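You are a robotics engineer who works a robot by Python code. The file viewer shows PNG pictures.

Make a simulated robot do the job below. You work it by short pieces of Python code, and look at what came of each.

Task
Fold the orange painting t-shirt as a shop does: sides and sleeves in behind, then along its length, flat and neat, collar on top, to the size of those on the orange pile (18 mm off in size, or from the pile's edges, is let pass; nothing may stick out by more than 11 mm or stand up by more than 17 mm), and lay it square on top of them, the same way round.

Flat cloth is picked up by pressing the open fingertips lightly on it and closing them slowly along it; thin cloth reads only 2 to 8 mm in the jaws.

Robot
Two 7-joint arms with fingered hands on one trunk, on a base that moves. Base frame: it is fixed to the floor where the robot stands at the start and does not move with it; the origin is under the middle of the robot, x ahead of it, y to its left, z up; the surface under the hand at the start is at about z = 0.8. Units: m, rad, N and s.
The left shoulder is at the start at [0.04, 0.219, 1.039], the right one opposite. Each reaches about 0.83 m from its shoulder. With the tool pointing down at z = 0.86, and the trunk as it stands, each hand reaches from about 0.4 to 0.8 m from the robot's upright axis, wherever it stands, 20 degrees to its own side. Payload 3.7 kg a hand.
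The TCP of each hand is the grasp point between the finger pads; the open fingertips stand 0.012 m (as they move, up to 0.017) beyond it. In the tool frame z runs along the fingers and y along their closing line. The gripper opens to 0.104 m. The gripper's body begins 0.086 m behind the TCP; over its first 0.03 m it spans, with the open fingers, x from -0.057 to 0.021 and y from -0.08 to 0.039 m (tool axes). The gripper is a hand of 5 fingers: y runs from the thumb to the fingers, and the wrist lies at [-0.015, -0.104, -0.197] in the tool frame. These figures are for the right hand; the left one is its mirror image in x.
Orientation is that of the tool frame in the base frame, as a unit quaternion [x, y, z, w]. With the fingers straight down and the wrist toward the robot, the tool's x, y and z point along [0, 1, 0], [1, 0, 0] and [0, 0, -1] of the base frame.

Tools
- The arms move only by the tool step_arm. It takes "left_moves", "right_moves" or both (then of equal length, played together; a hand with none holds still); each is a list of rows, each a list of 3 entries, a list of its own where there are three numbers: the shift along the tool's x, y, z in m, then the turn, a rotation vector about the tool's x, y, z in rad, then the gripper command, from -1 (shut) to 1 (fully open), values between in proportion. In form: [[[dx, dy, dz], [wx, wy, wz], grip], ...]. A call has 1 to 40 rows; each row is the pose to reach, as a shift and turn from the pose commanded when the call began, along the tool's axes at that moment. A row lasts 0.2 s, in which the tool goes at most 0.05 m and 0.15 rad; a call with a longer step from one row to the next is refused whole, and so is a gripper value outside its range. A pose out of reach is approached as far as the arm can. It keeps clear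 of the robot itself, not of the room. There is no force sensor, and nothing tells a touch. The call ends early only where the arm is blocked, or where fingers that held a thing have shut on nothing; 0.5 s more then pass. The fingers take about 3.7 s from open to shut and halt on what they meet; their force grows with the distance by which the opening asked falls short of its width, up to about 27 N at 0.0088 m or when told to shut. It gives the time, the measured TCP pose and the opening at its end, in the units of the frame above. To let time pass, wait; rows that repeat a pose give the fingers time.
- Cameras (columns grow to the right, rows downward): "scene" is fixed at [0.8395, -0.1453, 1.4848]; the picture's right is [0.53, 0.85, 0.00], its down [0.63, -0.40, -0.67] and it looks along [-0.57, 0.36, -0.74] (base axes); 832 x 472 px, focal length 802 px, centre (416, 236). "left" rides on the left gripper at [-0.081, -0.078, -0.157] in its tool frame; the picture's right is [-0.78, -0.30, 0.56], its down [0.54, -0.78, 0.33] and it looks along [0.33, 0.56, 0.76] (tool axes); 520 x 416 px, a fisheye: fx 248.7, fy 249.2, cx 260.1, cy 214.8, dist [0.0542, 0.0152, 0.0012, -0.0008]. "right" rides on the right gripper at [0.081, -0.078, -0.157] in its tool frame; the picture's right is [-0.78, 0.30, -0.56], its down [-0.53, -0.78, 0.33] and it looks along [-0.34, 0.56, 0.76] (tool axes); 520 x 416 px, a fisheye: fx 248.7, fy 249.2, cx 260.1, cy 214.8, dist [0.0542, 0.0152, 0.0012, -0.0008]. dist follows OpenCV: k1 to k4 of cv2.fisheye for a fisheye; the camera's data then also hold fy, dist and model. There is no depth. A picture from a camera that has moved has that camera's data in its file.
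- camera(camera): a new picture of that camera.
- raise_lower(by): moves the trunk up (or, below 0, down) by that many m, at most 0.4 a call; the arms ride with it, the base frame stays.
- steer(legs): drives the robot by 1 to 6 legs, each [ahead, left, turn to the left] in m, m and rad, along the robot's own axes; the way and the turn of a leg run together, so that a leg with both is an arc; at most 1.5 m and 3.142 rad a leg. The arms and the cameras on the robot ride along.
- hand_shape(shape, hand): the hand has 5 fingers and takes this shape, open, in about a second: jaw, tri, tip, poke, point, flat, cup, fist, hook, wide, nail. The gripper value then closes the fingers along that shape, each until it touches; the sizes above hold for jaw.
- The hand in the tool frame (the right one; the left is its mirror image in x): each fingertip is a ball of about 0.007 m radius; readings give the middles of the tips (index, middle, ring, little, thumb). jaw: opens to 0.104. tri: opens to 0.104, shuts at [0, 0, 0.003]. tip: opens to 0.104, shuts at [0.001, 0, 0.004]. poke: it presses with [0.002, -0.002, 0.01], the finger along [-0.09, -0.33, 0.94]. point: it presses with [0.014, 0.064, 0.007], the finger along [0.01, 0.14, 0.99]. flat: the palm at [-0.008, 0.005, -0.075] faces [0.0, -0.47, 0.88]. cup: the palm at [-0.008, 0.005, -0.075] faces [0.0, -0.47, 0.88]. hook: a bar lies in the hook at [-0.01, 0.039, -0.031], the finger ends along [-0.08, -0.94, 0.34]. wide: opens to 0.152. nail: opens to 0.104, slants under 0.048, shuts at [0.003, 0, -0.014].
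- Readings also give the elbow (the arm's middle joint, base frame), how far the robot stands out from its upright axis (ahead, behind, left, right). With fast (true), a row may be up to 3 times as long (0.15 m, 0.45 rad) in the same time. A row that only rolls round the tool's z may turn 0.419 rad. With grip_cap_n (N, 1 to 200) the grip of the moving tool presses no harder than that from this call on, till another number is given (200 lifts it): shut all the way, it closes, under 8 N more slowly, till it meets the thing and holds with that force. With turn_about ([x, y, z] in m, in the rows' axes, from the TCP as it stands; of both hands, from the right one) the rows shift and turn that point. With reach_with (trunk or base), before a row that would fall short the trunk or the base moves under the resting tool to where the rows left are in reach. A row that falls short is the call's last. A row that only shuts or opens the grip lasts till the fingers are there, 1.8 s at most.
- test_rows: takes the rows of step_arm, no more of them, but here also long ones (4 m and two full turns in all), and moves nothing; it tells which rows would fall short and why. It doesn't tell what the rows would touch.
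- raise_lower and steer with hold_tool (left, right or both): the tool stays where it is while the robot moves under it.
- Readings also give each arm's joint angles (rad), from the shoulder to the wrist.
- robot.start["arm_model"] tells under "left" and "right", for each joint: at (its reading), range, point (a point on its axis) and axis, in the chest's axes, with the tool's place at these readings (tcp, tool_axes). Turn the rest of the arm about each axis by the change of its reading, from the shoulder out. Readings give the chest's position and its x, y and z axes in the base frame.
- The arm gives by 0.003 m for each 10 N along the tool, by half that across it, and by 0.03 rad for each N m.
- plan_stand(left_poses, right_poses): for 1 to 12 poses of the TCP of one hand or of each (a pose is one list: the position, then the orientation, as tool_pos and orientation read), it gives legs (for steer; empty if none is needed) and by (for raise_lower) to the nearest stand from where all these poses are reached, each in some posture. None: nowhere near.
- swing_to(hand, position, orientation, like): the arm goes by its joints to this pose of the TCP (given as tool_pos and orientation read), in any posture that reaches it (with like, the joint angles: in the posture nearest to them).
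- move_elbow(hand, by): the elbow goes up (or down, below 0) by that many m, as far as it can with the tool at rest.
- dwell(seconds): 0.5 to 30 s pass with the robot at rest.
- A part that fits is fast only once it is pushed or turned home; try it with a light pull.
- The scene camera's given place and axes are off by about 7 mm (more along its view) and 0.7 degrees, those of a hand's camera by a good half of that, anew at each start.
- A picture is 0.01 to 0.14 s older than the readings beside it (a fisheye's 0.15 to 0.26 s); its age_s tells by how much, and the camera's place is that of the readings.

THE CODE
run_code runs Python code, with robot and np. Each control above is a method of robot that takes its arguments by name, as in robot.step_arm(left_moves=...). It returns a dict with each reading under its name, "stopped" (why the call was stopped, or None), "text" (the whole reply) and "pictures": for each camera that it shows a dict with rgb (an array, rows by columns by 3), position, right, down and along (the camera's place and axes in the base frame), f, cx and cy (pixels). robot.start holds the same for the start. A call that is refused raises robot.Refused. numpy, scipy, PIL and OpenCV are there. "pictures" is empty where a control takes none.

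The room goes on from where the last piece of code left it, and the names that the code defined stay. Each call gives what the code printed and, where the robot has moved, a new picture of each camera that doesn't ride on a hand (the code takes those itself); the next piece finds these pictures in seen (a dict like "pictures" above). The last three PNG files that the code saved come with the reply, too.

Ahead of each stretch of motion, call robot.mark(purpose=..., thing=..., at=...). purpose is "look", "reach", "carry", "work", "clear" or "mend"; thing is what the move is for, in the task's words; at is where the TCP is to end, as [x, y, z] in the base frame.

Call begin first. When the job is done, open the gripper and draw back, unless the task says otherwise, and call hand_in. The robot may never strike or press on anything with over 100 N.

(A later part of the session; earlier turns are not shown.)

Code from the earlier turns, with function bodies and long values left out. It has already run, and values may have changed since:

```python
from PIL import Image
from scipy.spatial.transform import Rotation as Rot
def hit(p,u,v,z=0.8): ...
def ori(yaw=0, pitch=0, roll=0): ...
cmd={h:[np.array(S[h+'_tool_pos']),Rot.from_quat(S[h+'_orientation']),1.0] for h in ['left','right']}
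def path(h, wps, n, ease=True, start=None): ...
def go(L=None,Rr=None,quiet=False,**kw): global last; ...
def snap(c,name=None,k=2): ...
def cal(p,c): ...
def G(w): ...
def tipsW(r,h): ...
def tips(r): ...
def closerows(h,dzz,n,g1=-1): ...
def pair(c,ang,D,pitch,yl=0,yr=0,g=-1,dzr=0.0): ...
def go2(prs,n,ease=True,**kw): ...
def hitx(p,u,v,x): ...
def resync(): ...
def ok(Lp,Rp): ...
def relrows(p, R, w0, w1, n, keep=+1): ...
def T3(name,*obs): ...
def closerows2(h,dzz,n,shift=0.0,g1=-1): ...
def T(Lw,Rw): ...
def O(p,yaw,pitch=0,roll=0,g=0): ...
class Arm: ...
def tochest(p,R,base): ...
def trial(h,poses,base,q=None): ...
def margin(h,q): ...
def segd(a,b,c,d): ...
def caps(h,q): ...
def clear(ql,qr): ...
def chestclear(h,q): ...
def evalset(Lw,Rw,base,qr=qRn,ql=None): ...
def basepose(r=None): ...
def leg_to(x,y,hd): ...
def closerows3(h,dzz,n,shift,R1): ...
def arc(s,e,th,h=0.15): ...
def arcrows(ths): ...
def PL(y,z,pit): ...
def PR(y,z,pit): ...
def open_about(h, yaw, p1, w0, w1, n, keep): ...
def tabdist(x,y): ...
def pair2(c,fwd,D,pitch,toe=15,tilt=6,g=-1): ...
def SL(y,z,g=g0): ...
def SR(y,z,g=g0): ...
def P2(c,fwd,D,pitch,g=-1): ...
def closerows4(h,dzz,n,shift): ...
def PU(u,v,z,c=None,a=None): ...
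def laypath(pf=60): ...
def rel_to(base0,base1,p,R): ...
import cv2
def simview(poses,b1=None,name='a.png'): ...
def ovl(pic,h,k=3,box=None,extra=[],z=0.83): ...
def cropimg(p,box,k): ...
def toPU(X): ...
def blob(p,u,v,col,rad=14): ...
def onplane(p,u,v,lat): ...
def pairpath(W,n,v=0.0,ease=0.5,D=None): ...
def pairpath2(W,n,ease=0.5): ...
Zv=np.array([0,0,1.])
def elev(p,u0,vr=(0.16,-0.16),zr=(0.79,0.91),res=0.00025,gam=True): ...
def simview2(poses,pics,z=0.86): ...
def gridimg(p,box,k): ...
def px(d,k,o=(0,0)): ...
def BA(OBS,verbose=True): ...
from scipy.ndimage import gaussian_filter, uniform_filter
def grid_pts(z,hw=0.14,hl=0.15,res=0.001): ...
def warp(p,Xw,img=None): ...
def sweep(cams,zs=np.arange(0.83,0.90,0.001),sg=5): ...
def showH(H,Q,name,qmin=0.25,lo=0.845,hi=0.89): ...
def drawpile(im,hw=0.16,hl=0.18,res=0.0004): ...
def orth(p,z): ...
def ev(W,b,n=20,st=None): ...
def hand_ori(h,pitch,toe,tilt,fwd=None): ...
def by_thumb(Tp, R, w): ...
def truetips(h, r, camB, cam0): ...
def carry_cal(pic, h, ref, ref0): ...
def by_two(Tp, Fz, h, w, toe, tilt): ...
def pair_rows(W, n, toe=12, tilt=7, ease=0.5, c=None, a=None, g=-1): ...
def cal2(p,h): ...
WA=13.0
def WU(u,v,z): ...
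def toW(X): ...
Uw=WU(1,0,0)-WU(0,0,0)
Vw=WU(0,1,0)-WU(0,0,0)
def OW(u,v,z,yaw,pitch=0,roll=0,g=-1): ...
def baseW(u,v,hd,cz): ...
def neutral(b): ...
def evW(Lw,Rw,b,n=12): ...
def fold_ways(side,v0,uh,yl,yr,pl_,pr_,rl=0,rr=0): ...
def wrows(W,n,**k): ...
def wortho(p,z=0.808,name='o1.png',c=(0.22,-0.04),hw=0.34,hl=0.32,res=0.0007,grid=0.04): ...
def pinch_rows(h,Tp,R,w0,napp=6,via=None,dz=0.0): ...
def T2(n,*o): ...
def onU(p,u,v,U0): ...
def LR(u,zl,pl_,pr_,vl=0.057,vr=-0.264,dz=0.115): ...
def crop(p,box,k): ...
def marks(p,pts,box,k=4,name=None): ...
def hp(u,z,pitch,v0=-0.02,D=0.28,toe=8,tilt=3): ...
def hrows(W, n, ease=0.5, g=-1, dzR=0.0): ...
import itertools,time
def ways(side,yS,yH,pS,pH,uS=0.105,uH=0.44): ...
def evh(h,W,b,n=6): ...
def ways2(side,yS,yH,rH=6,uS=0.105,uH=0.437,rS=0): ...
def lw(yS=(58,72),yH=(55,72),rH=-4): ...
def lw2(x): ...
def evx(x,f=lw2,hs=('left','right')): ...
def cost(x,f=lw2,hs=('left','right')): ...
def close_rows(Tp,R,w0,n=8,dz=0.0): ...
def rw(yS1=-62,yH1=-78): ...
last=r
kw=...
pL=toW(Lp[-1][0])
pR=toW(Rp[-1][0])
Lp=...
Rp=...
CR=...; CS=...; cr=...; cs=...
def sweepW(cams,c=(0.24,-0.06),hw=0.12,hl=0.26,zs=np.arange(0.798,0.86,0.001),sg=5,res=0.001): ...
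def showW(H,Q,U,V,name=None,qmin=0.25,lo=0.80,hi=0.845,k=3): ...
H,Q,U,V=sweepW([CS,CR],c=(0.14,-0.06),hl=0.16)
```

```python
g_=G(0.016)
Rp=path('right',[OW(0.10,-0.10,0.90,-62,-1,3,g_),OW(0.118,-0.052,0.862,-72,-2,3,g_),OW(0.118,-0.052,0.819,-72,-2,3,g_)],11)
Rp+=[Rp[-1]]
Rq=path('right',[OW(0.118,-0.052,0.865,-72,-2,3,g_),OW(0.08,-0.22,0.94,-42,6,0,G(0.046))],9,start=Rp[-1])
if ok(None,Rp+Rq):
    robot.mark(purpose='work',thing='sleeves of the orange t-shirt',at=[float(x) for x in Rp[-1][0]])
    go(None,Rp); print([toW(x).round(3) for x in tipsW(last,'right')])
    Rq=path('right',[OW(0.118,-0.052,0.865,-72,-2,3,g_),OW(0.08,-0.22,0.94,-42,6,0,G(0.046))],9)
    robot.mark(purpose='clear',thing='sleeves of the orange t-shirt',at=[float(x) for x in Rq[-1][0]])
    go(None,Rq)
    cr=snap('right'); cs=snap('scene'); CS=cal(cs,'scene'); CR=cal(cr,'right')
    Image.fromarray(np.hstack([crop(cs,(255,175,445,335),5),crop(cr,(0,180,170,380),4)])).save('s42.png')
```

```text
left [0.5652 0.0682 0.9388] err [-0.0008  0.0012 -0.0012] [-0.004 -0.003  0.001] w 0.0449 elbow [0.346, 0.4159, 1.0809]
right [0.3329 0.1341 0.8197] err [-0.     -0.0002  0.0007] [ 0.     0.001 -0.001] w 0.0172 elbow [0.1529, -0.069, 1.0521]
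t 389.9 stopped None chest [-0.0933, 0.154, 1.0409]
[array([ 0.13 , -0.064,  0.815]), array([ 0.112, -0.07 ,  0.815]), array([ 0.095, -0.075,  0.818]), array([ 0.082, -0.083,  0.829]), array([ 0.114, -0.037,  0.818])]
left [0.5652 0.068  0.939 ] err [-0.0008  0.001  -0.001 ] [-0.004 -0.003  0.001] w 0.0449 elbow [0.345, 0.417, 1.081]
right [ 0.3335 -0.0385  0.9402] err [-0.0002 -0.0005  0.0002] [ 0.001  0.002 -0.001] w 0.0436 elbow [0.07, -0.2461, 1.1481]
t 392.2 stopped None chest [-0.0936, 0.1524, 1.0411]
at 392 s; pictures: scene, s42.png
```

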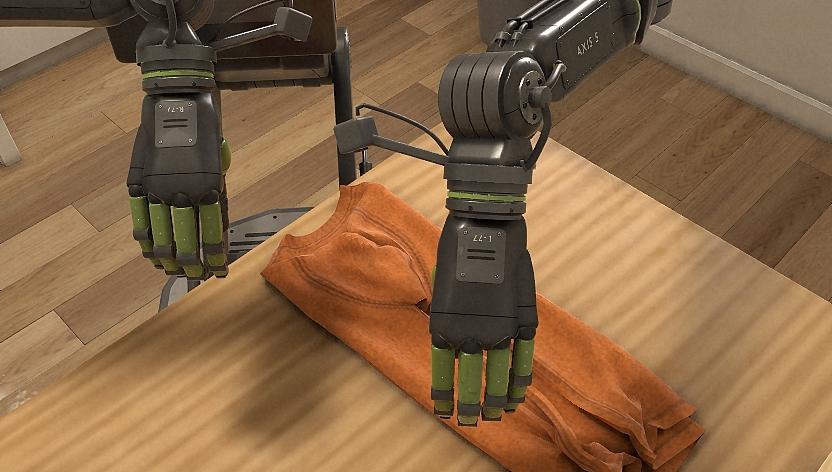

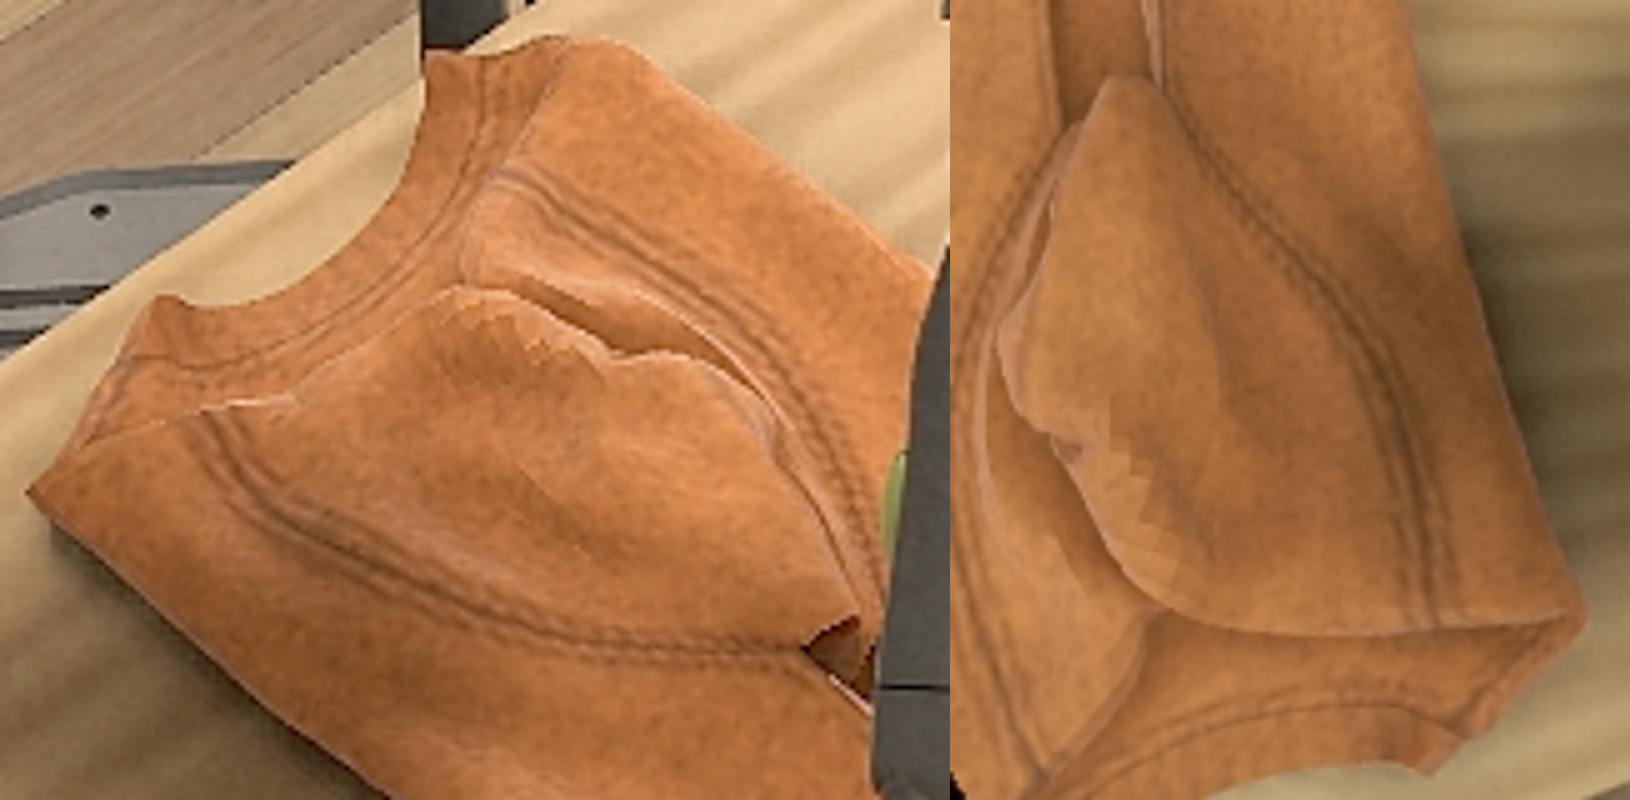

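```python
b=baseW(-0.296,-0.058,0,1.04); leg=leg_to(b[0],b[1],b[2]); print(leg)
robot.mark(purpose='reach',thing='orange t-shirt',at=[float(x) for x in WU(0.14,0.045,0.95)])
r=robot.steer(legs=[leg]); last=r; print(r['stopped'],basepose(),toW(np.array([*basepose()[:2],0]))); resync()
print(toW(cmd['left'][0]),toW(cmd['right'][0]))
A=pair2(WU(0.155,-0.06,0.945),WA,0.21,10,24,2,G(0.03))
Lp=path('left',[A[0]],8); Rp=path('right',[A[1]],8)
if ok(Lp,Rp):
    go(Lp,Rp)
    cl=snap('left'); cr=snap('right'); cs=snap('scene'); CS=cal(cs,'scene'); CL=cal(cl,'left'); CR=cal(cr,'right')
    Image.fromarray(np.hstack([crop(cl,(0,0,520,416),2),crop(cr,(0,0,520,416),2)])).resize((1872,749)).save('h43.png')
```

```text
[0.044035010932888065, -0.11873683828799882, 0.7218928027592628]
None (-0.0687, 0.0311, np.float64(13.407212406061264), 1.0409) [-0.29652908 -0.06219706  0.        ]
left [ 0.0006 -0.0009  0.0002]
right [-0.0005 -0.0004 -0.0006]
[0.32536927 0.1815442  0.93877102] [ 0.17194641 -0.02229512  0.93971217]
left [0.3468 0.2365 0.945 ] err [-0.0003 -0.0006  0.    ] [0.003 0.001 0.001] w 0.031 elbow [0.075, 0.527, 1.093]
right [0.395  0.0319 0.9455] err [ 0.0006 -0.0006  0.0005] [0.001 0.002 0.002] w 0.032 elbow [0.2749, -0.3502, 1.1131]
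t 397.2 stopped None chest [-0.0667, 0.0324, 1.0414]
at 397 s; pictures: scene, h43.png
```

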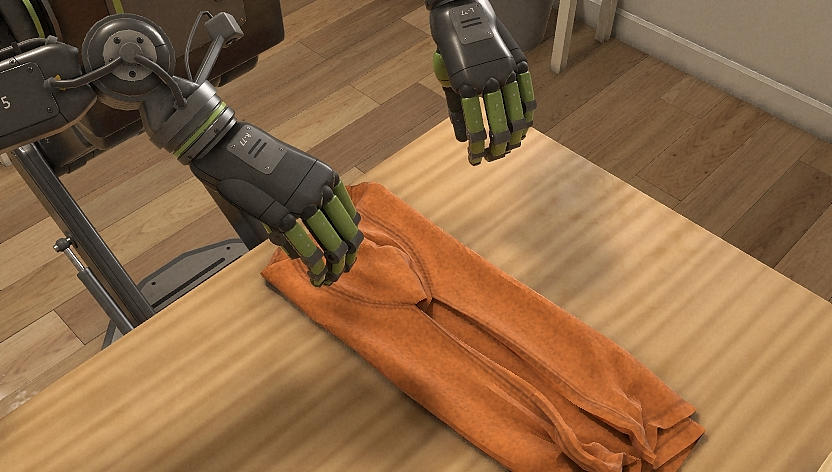

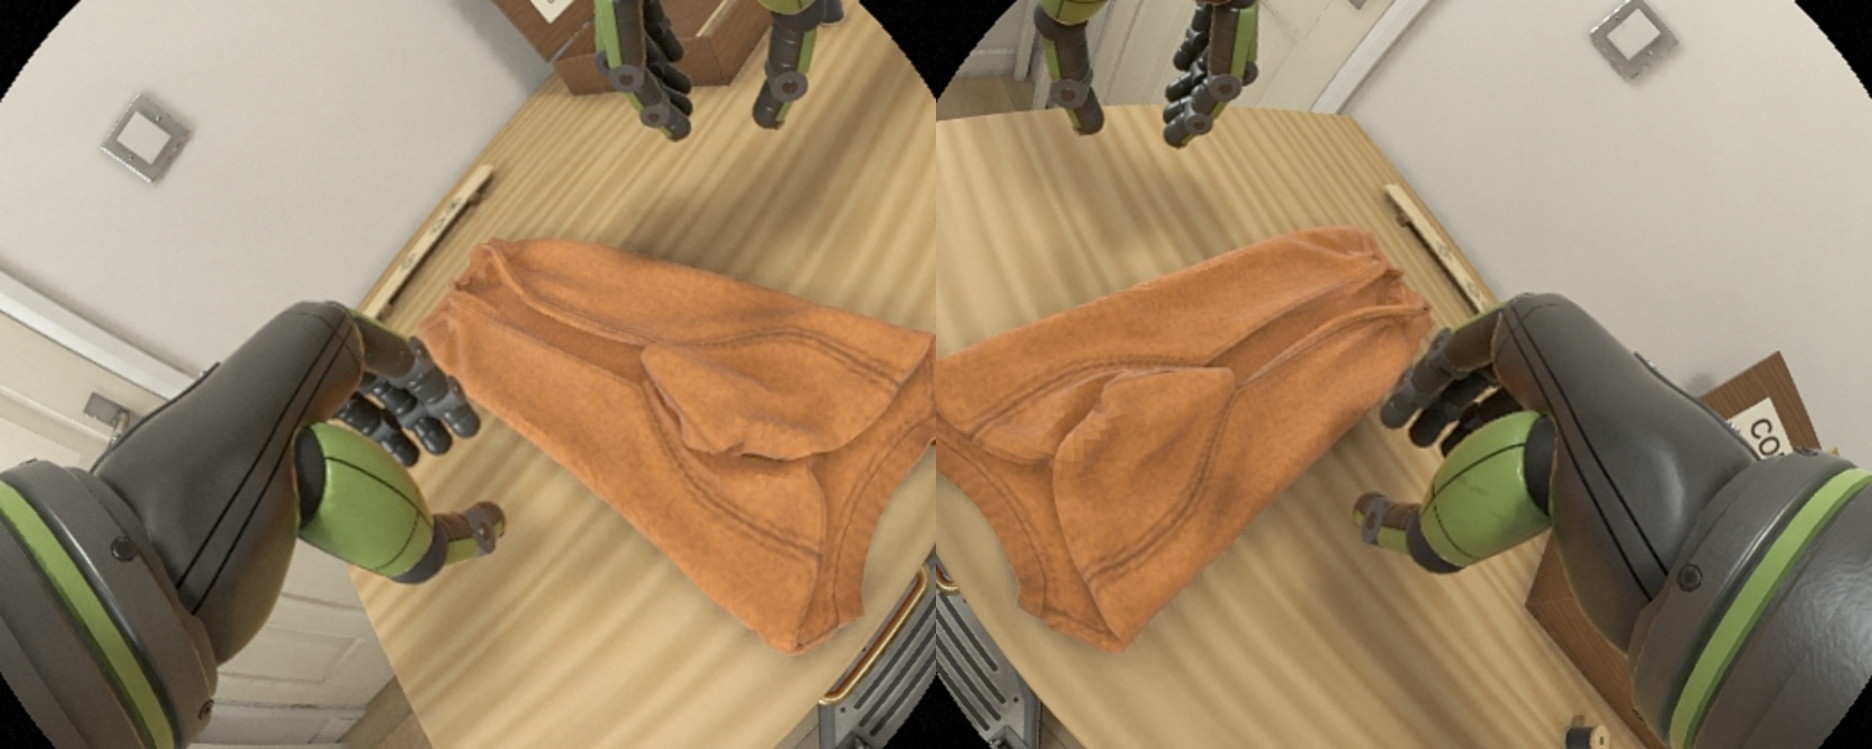

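```python
from scipy.optimize import minimize
def align2(CL,CR,c,hw,hl,zs):
    # shift the right camera across the baseline (along u) and turn it a little so that the two views match best
    def mk(x):
        q=dict(CR); Rr=Rot.from_rotvec(Zv*x[1]+Vw*x[2]).as_matrix(); q['position']=CR['position']+Uw*x[0]
        for k in ['right','down','along']: q[k]=Rr@CR[k]
        return q
    def f(x):
        H,Q,U,V=sweepW([CL,mk(x*np.array([0.002,0.01,0.01]))],c=c,hw=hw,hl=hl,zs=zs,sg=4,res=0.0015); return -Q.mean()
    best=min(((f(np.array([a,0,0.])),a) for a in np.arange(-5,5.1,1)))
    r=minimize(f,[best[1],0,0],method='Nelder-Mead',options=dict(maxfev=60,initial_simplex=np.array([best[1],0,0])+np.vstack([np.zeros(3),np.eye(3)*0.6])))
    print(best,r.x,r.fun); return mk(r.x*np.array([0.002,0.01,0.01]))
t0=time.time(); CRa=align2(CL,CR,(0.15,-0.06),0.09,0.12,np.arange(0.795,0.85,0.002)); print(time.time()-t0)
H,Q,U,V=sweepW([CL,CRa],c=(0.18,-0.06),hw=0.15,hl=0.2,zs=np.arange(0.79,0.86,0.001)); showW(H,Q,U,V,'H44.png',qmin=0.2);
```

```text
(np.float32(-0.54921395), np.float64(3.0)) [-0.40389191  0.4083656  -2.38225004] -0.6375800371170044
11.575080394744873
at 397 s; pictures: H44.png
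```

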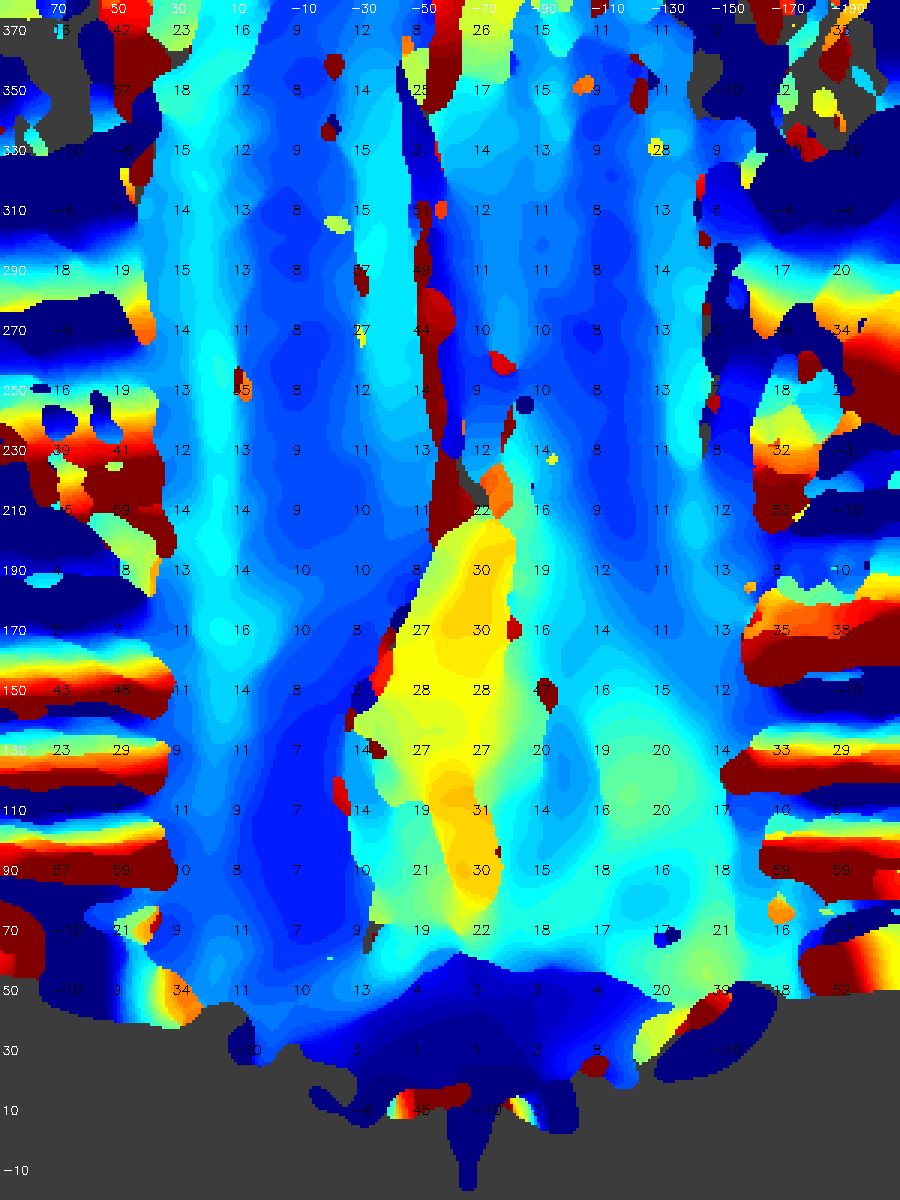

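```python
a=wortho(CL,0.826,None,c=(0.13,-0.06),hw=0.09,hl=0.10,res=0.00025,grid=0.02); b_=wortho(CRa,0.826,None,c=(0.13,-0.06),hw=0.09,hl=0.10,res=0.00025,grid=0.02)
Image.fromarray(np.hstack([a,b_])).save('o45.png')
RS=ori(WA+68,0,0); TS=WU(0.132,-0.063,0.8225)
aS=by_thumb(TS+Zv*0.036,RS,0.036)
Rp=path('right',[aS],8); Lp=path('left',[OW(0.155,0.10,0.925,-34,14,0,G(0.03))],8)
R2=path('right',[by_thumb(TS,RS,0.036),by_thumb(TS,RS,0.0),OW(0.135,-0.08,0.90,72),OW(0.135,-0.02,0.83,75,10)],14,start=aS)
if ok(Lp+[Lp[-1]]*14,Rp+R2):
    robot.mark(purpose='mend',thing='right sleeve of the orange t-shirt',at=[float(x) for x in WU(0.135,-0.055,0.825)])
    go(Lp,Rp)
    cs=snap('scene'); cl=snap('left'); cr=snap('right'); CL=cal(cl,'left'); CR=cal(cr,'right'); CS=cal(cs,'scene')
    tr=tipsW(last,'right').copy(); tr[:,2]=0.8225
    Image.fromarray(np.hstack([marks(CL,tr,(260,110,520,340),3),marks(CR,tr,(80,170,340,400),3)])).save('h45.png')
```

```text
left [0.3339 0.2913 0.9248] err [-0.0009  0.0006 -0.0002] [-0.002  0.001 -0.004] w 0.031 elbow [-0.0071, 0.563, 1.06]
right [0.3533 0.1524 0.8618] err [0.0003 0.0005 0.0008] [-0.002  0.004 -0.001] w 0.0363 elbow [0.3291, -0.2468, 1.0771]
t 399.8 stopped None chest [-0.0668, 0.0335, 1.0413]
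at 400 s; pictures: scene, o45.png, h45.png
```

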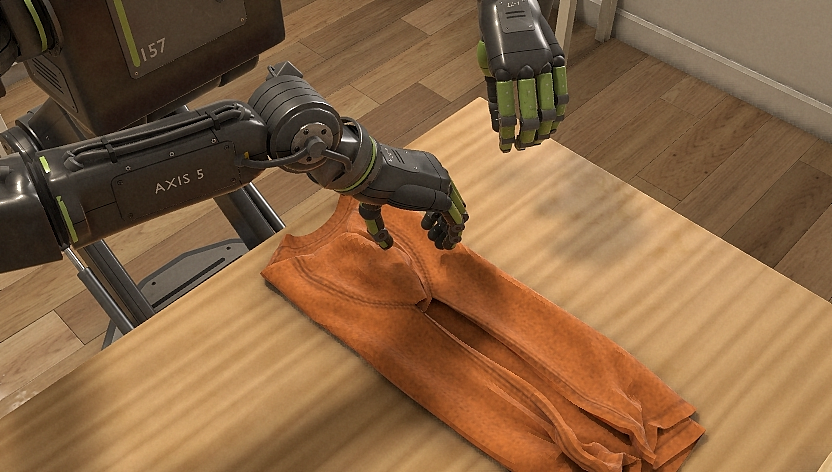

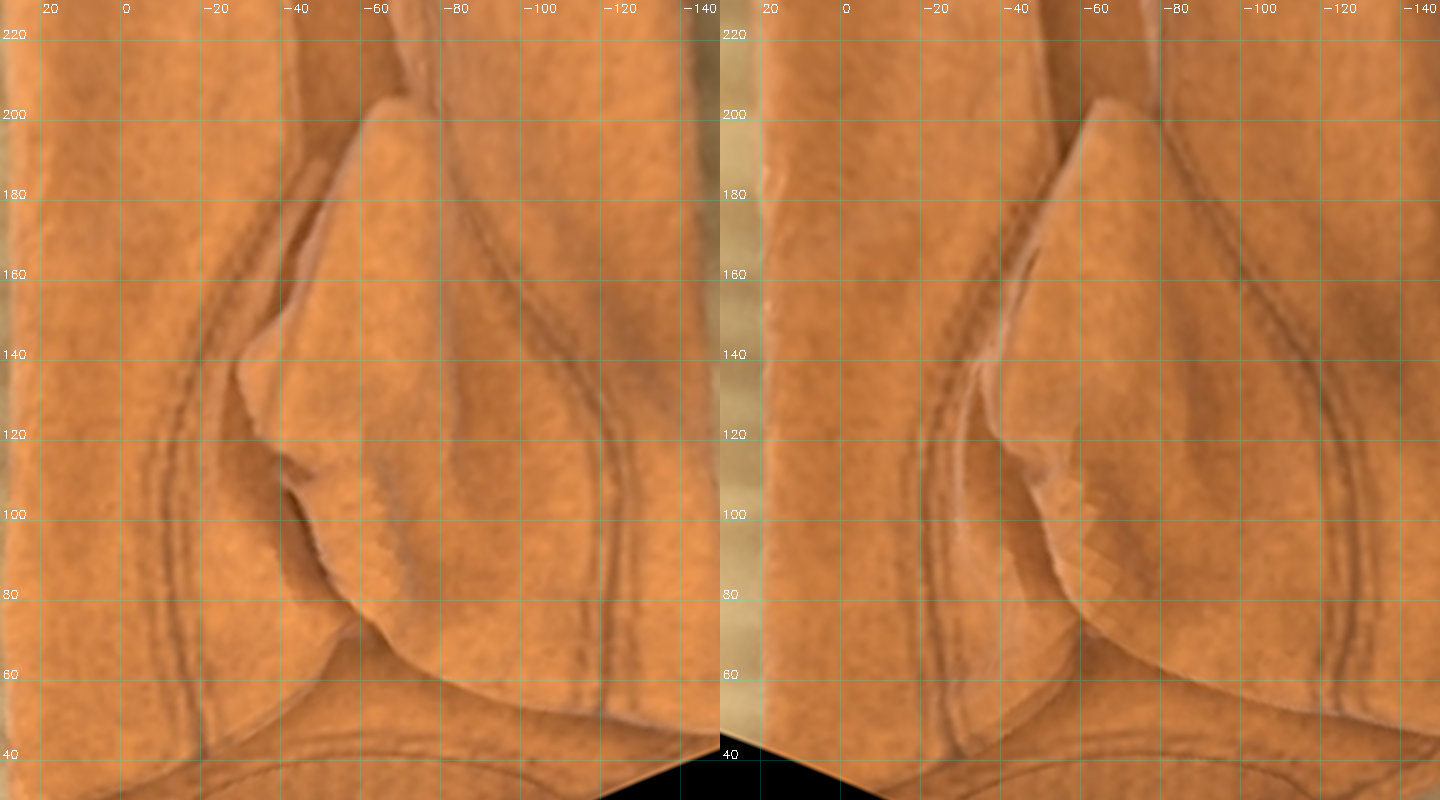

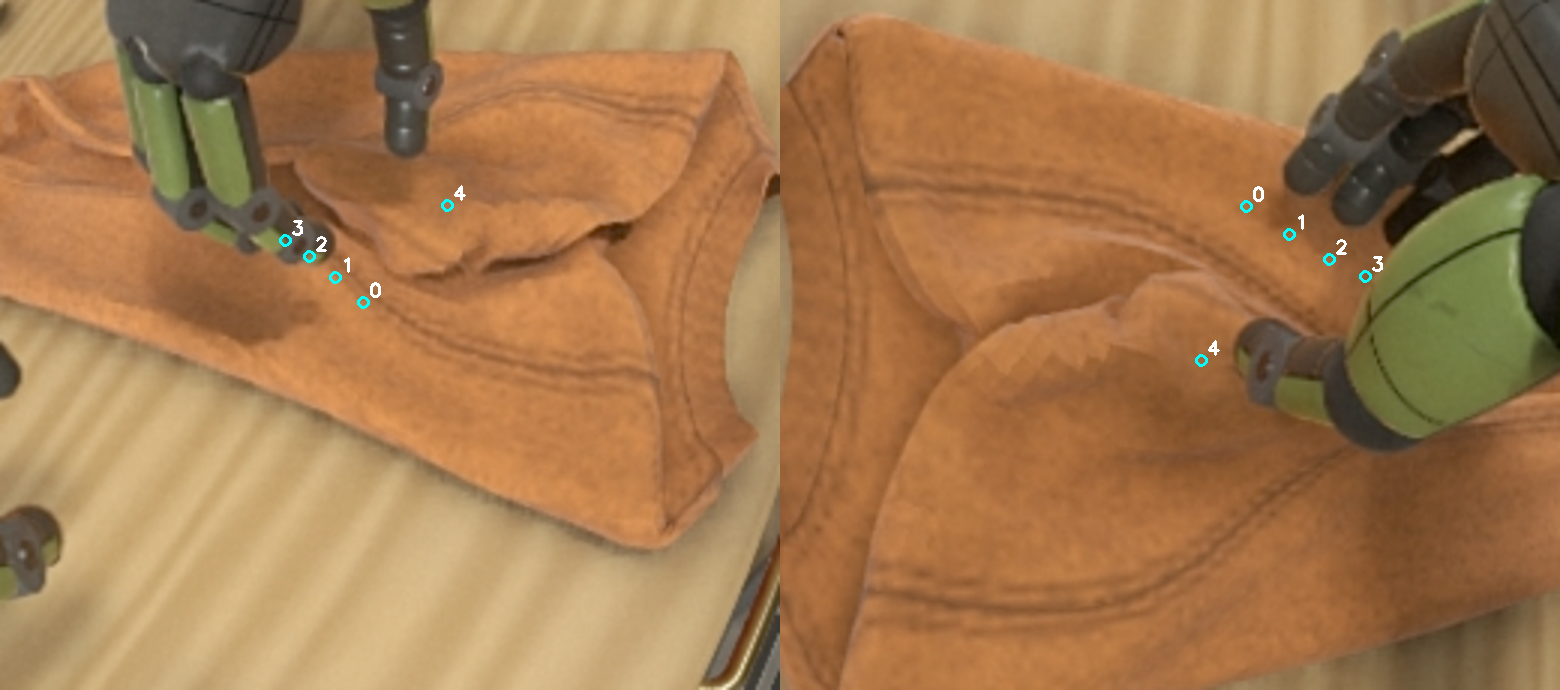

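```python
TS=WU(0.130,-0.061,0.8225)
Rp=path('right',[by_thumb(TS,RS,0.034)],3)+close_rows(TS,RS,0.034,n=6)
go(None,Rp); print(last['right_fingertips'])
Rp=path('right',[OW(0.134,-0.062,0.852,69)],4)
go(None,Rp)
cs=snap('scene'); cl=snap('left'); cr=snap('right')
Image.fromarray(np.hstack([crop(cl,(260,110,520,340),3),crop(cr,(80,170,340,400),3)])).save('h46.png')
Image.fromarray(crop(cs,(255,165,505,345),5)).save('s46.png')
```

```text
left [0.334  0.2911 0.9248] err [-0.0008  0.0004 -0.0002] [-0.002  0.001 -0.002] w 0.031 elbow [-0.0071, 0.563, 1.06]
right [0.3485 0.137  0.8252] err [0.0005 0.0004 0.0002] [-0.002  0.004 -0.001] w 0.0046 elbow [0.327, -0.2611, 1.0611]
t 402.6 stopped None chest [-0.0668, 0.0334, 1.0409]
[[0.0068, 0.0109, 0.004], [-0.0121, 0.0059, 0.0021], [-0.0286, 0.0051, 0.0005], [-0.043, 0.0074, -0.0132], [0.0009, 0.0003, -0.0004]]
left [0.3341 0.2911 0.9248] err [-0.0007  0.0004 -0.0002] [-0.002  0.001 -0.002] w 0.031 elbow [-0.0071, 0.563, 1.06]
right [0.3518 0.1281 0.8522] err [ 0.001  -0.      0.0002] [0.    0.006 0.   ] w 0.0 elbow [0.323, -0.2699, 1.0721]
t 404.0 stopped None chest [-0.0667, 0.0334, 1.0409]
at 404 s; pictures: scene, h46.png, s46.png
```

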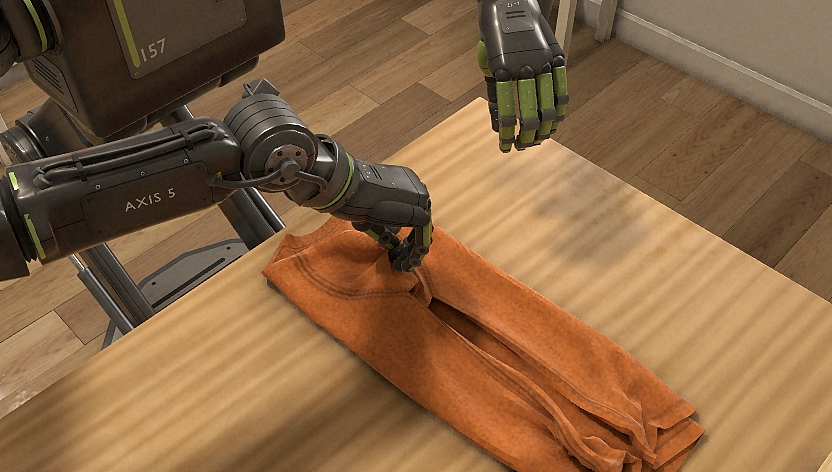

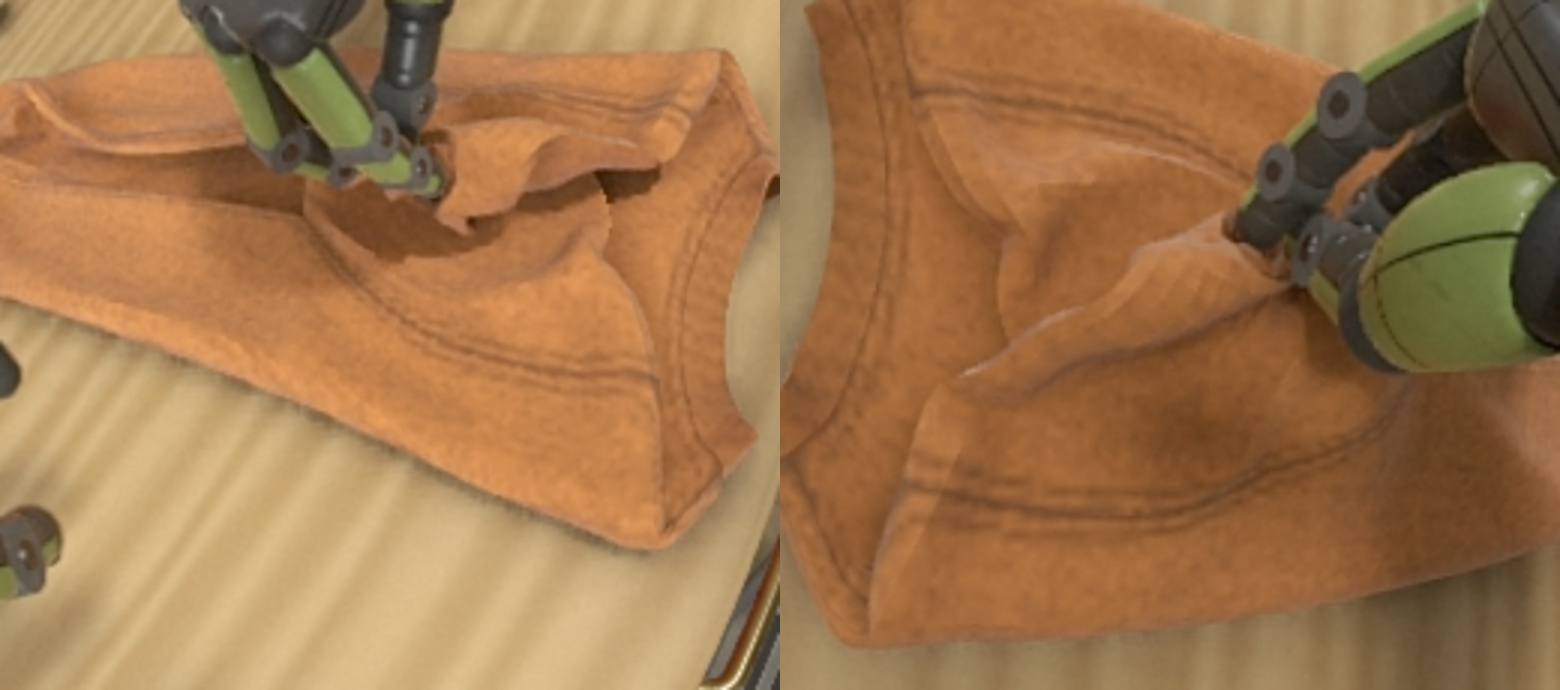

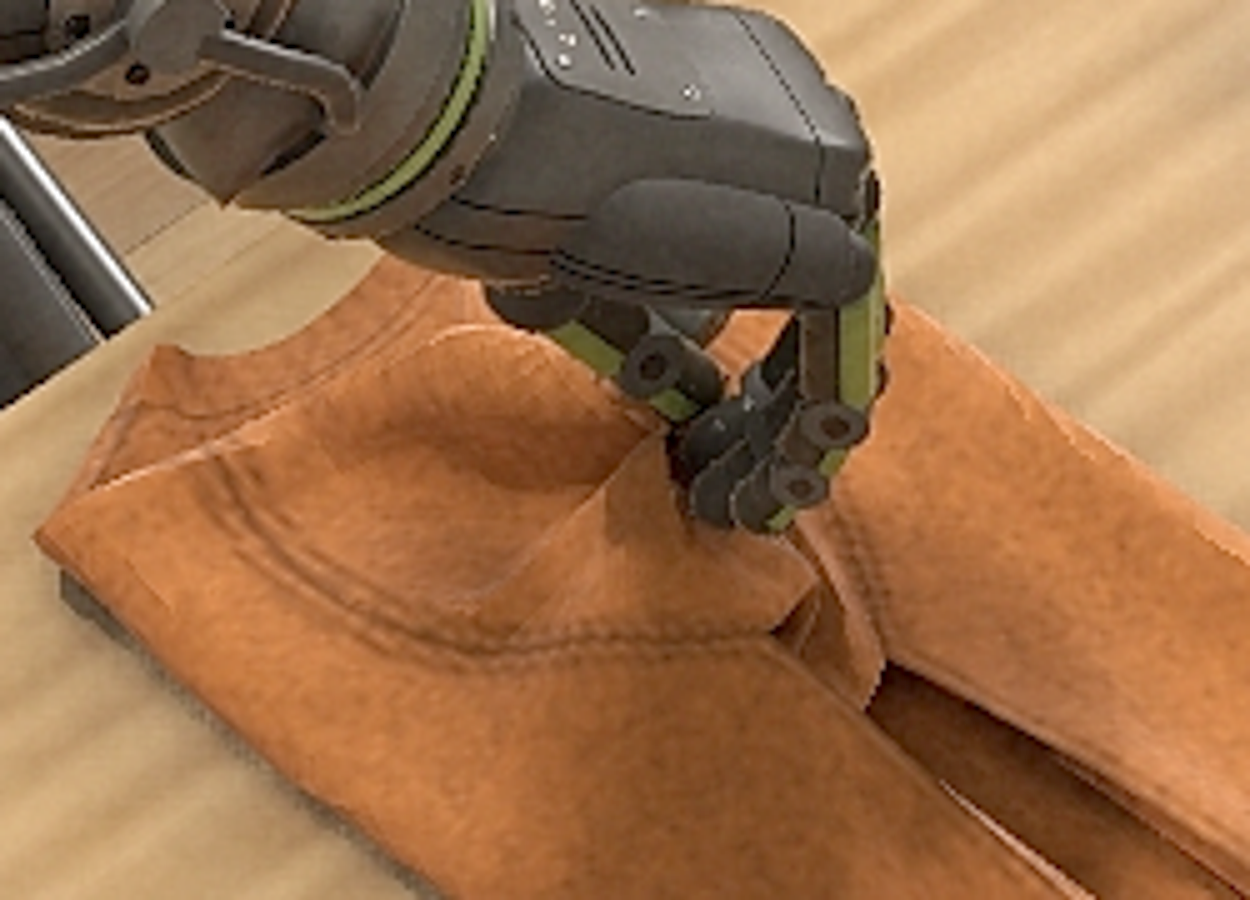

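```python
Rp=path('right',[OW(0.132,-0.08,0.878,72,36)],7)
if ok(None,Rp):
    go(None,Rp)
    cs=snap('scene'); cl=snap('left'); cr=snap('right')
    Image.fromarray(np.hstack([crop(cl,(300,90,500,290),4),crop(cr,(130,190,330,390),4)])).save('h47.png')
    Image.fromarray(crop(cs,(255,165,505,345),5)).save('s47.png')
```

```text
left [0.3343 0.2905 0.9247] err [-0.0005 -0.0002 -0.0003] [-0.     0.002 -0.001] w 0.031 elbow [-0.007, 0.5629, 1.059]
right [0.3541 0.1096 0.8781] err [ 0.0012 -0.0006  0.0001] [-0.004  0.002  0.004] w 0.0 elbow [0.264, -0.3719, 0.991]
t 406.0 stopped None chest [-0.067, 0.0325, 1.0407]
at 406 s; pictures: scene, h47.png, s47.png
```

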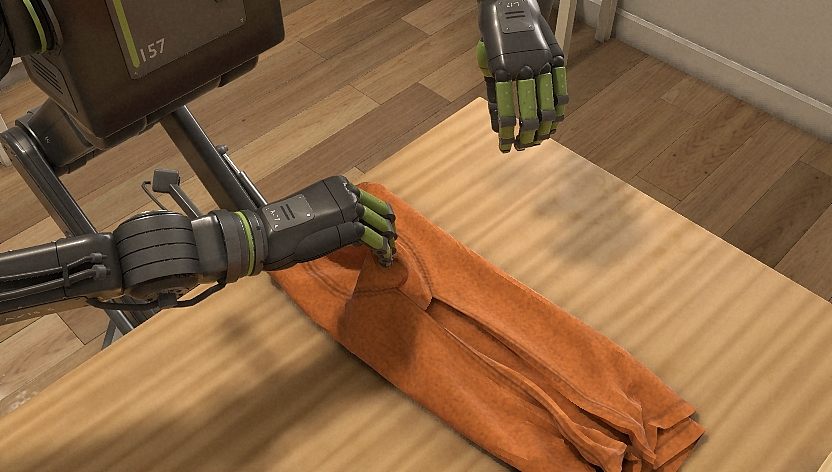

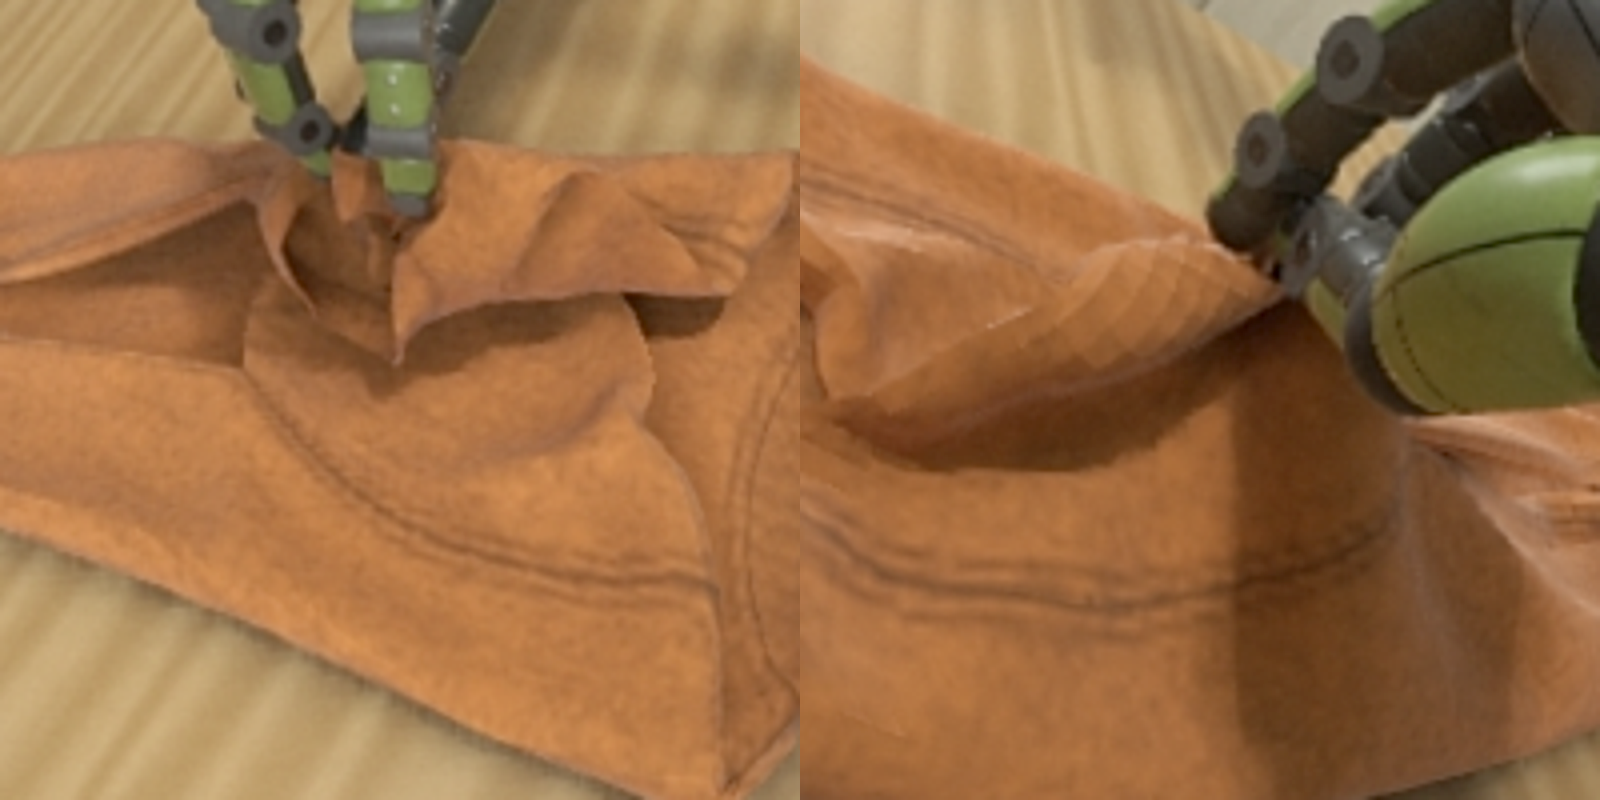

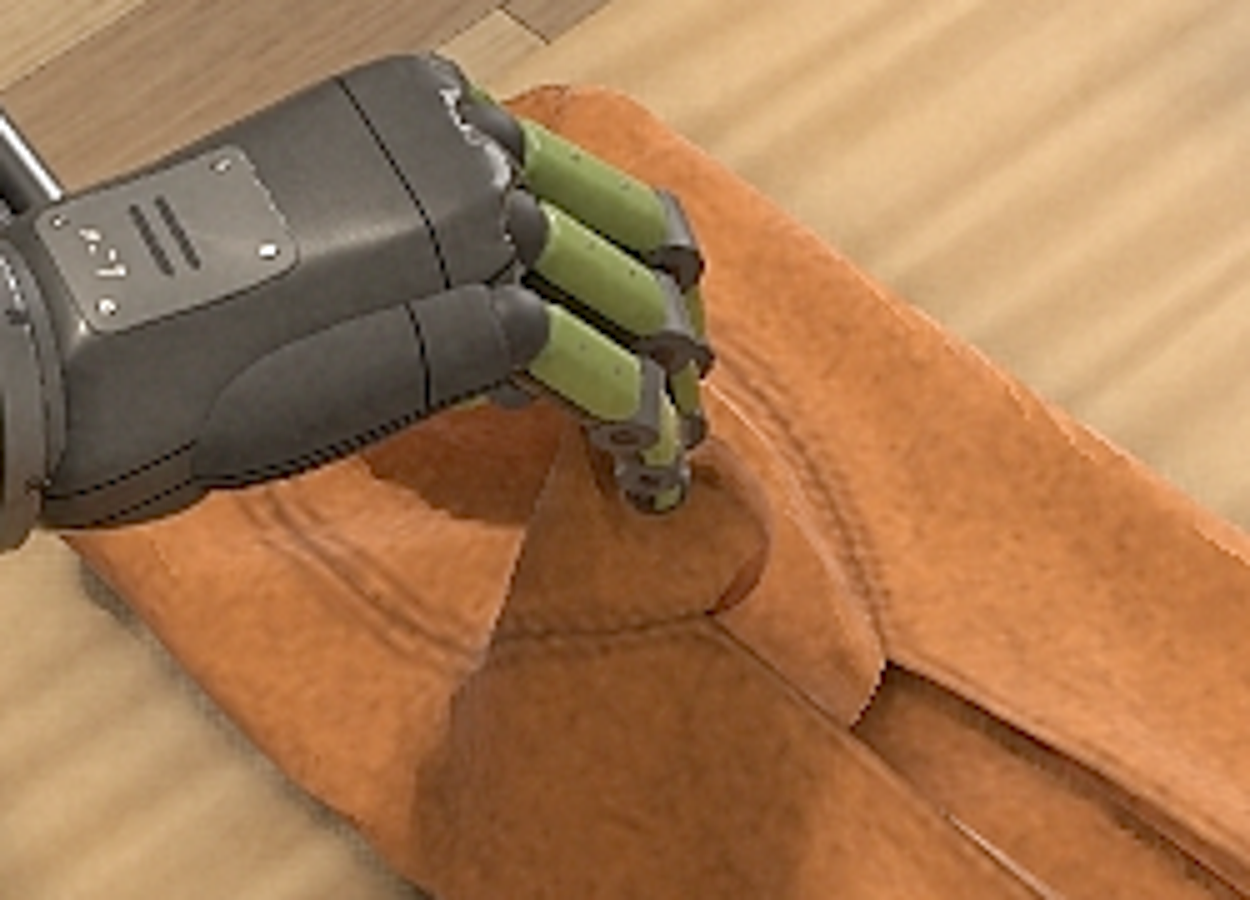

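```python
CL=cal(cl,'left'); CR=cal(cr,'right'); CS=cal(cs,'scene')
for n,(x,y) in dict(tip=(400,180.5),low=(377.5,167.5),idx=(402.5,141)).items():
    print(n,[toW(hit(CL,x,y,z)).round(3) for z in (0.82,0.835,0.85,0.865,0.875)])
print([toW(x).round(3) for x in tipsW(last,'right')], toW(CL['position']).round(3), toW(CR['position']).round(3))
pts=[hit(CL,400,180.5,z) for z in (0.82,0.835,0.85,0.865)]
Image.fromarray(np.hstack([marks(CR,pts,(130,190,330,390),4),marks(CS,pts,(300,170,500,370),4)])).save('m48.png')
```

```text
tip [array([ 0.142, -0.059,  0.82 ]), array([ 0.135, -0.049,  0.835]), array([ 0.127, -0.039,  0.85 ]), array([ 0.119, -0.029,  0.865]), array([ 0.113, -0.023,  0.875])]
low [array([ 0.179, -0.071,  0.82 ]), array([ 0.169, -0.061,  0.835]), array([ 0.159, -0.05 ,  0.85 ]), array([ 0.148, -0.039,  0.865]), array([ 0.141, -0.032,  0.875])]
idx [array([ 0.163, -0.12 ,  0.82 ]), array([ 0.154, -0.106,  0.835]), array([ 0.145, -0.092,  0.85 ]), array([ 0.135, -0.079,  0.865]), array([ 0.129, -0.069,  0.875])]
[array([ 0.122, -0.071,  0.878]), array([ 0.147, -0.078,  0.879]), array([ 0.16 , -0.088,  0.878]), array([ 0.173, -0.097,  0.891]), array([ 0.134, -0.076,  0.884])] [0.017 0.095 1.056] [ 0.011 -0.206  0.958]
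at 406 s; pictures: m48.png
```

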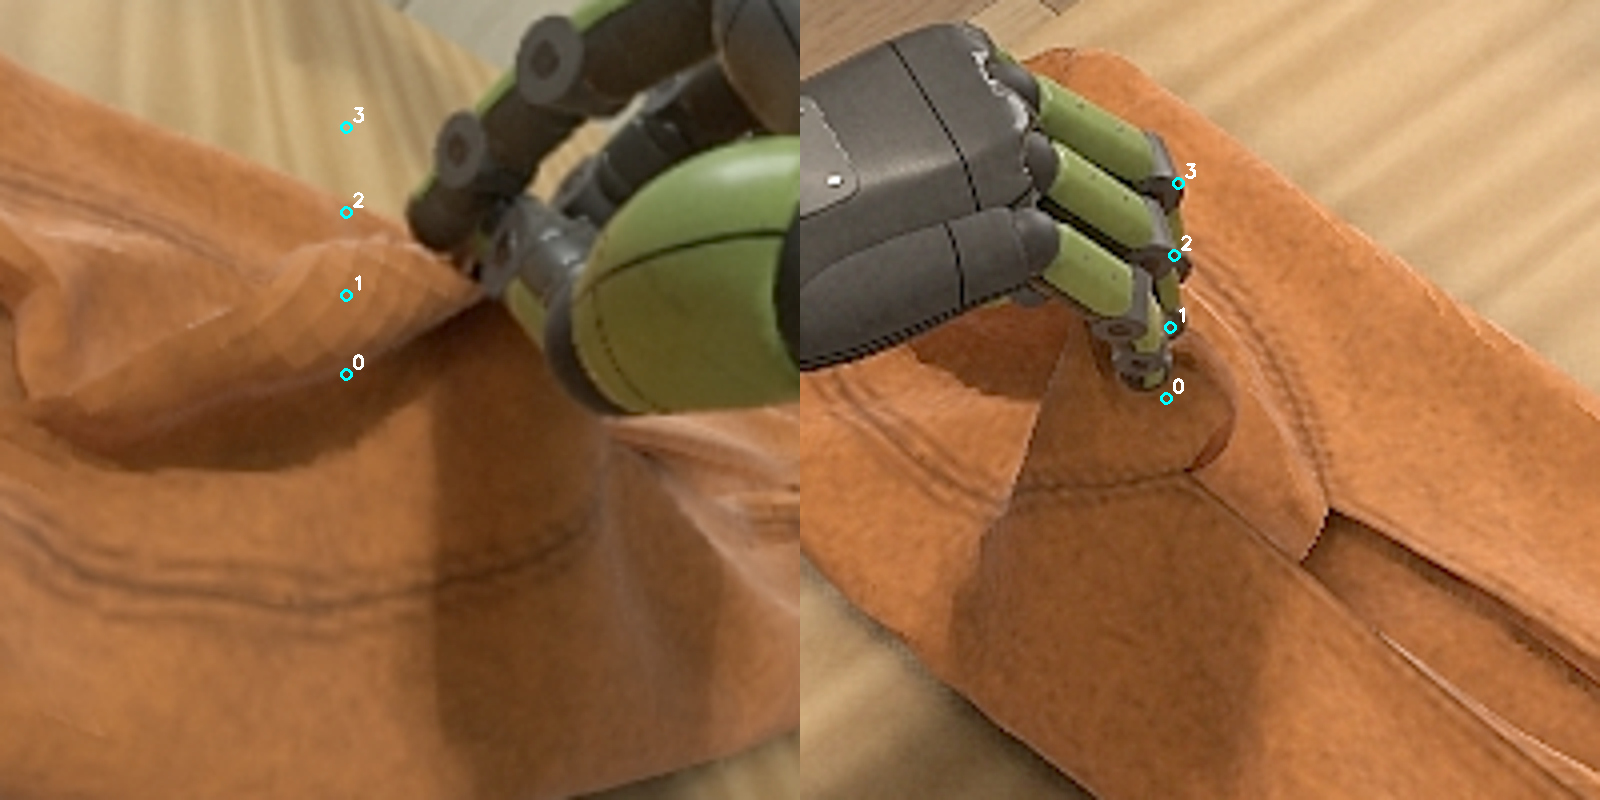

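```python
Rp=path('right',[OW(0.128,-0.066,0.868,66,44),OW(0.126,-0.054,0.846,62,42)],6)
Rp+=relrows(Rp[-1][0],Rp[-1][1],0.0,0.03,3,keep=-1)
pR=toW(Rp[-1][0])
Rp+=path('right',[OW(pR[0]-0.004,pR[1]-0.012,0.89,64,34,0,G(0.036)),OW(0.125,-0.085,0.915,70,10,0,G(0.036))],6,start=Rp[-1])
if ok(None,Rp):
    go(None,Rp)
    cs=snap('scene'); cl=snap('left'); cr=snap('right')
    Image.fromarray(np.hstack([crop(cl,(320,110,520,310),4),crop(cr,(60,190,260,390),4)])).save('h49.png')
    Image.fromarray(crop(cs,(255,165,505,345),5)).save('s49.png')
```

```text
left [0.3346 0.2909 0.9248] err [-0.0002  0.0002 -0.0002] [-0.     0.002 -0.001] w 0.031 elbow [-0.007, 0.5629, 1.0629]
right [0.3482 0.1032 0.9153] err [ 0.001  -0.0005  0.0003] [-0.004  0.001  0.   ] w 0.0366 elbow [0.2591, -0.2849, 1.221]
t 409.9 stopped None chest [-0.067, 0.033, 1.0412]
at 410 s; pictures: scene, h49.png, s49.png
```

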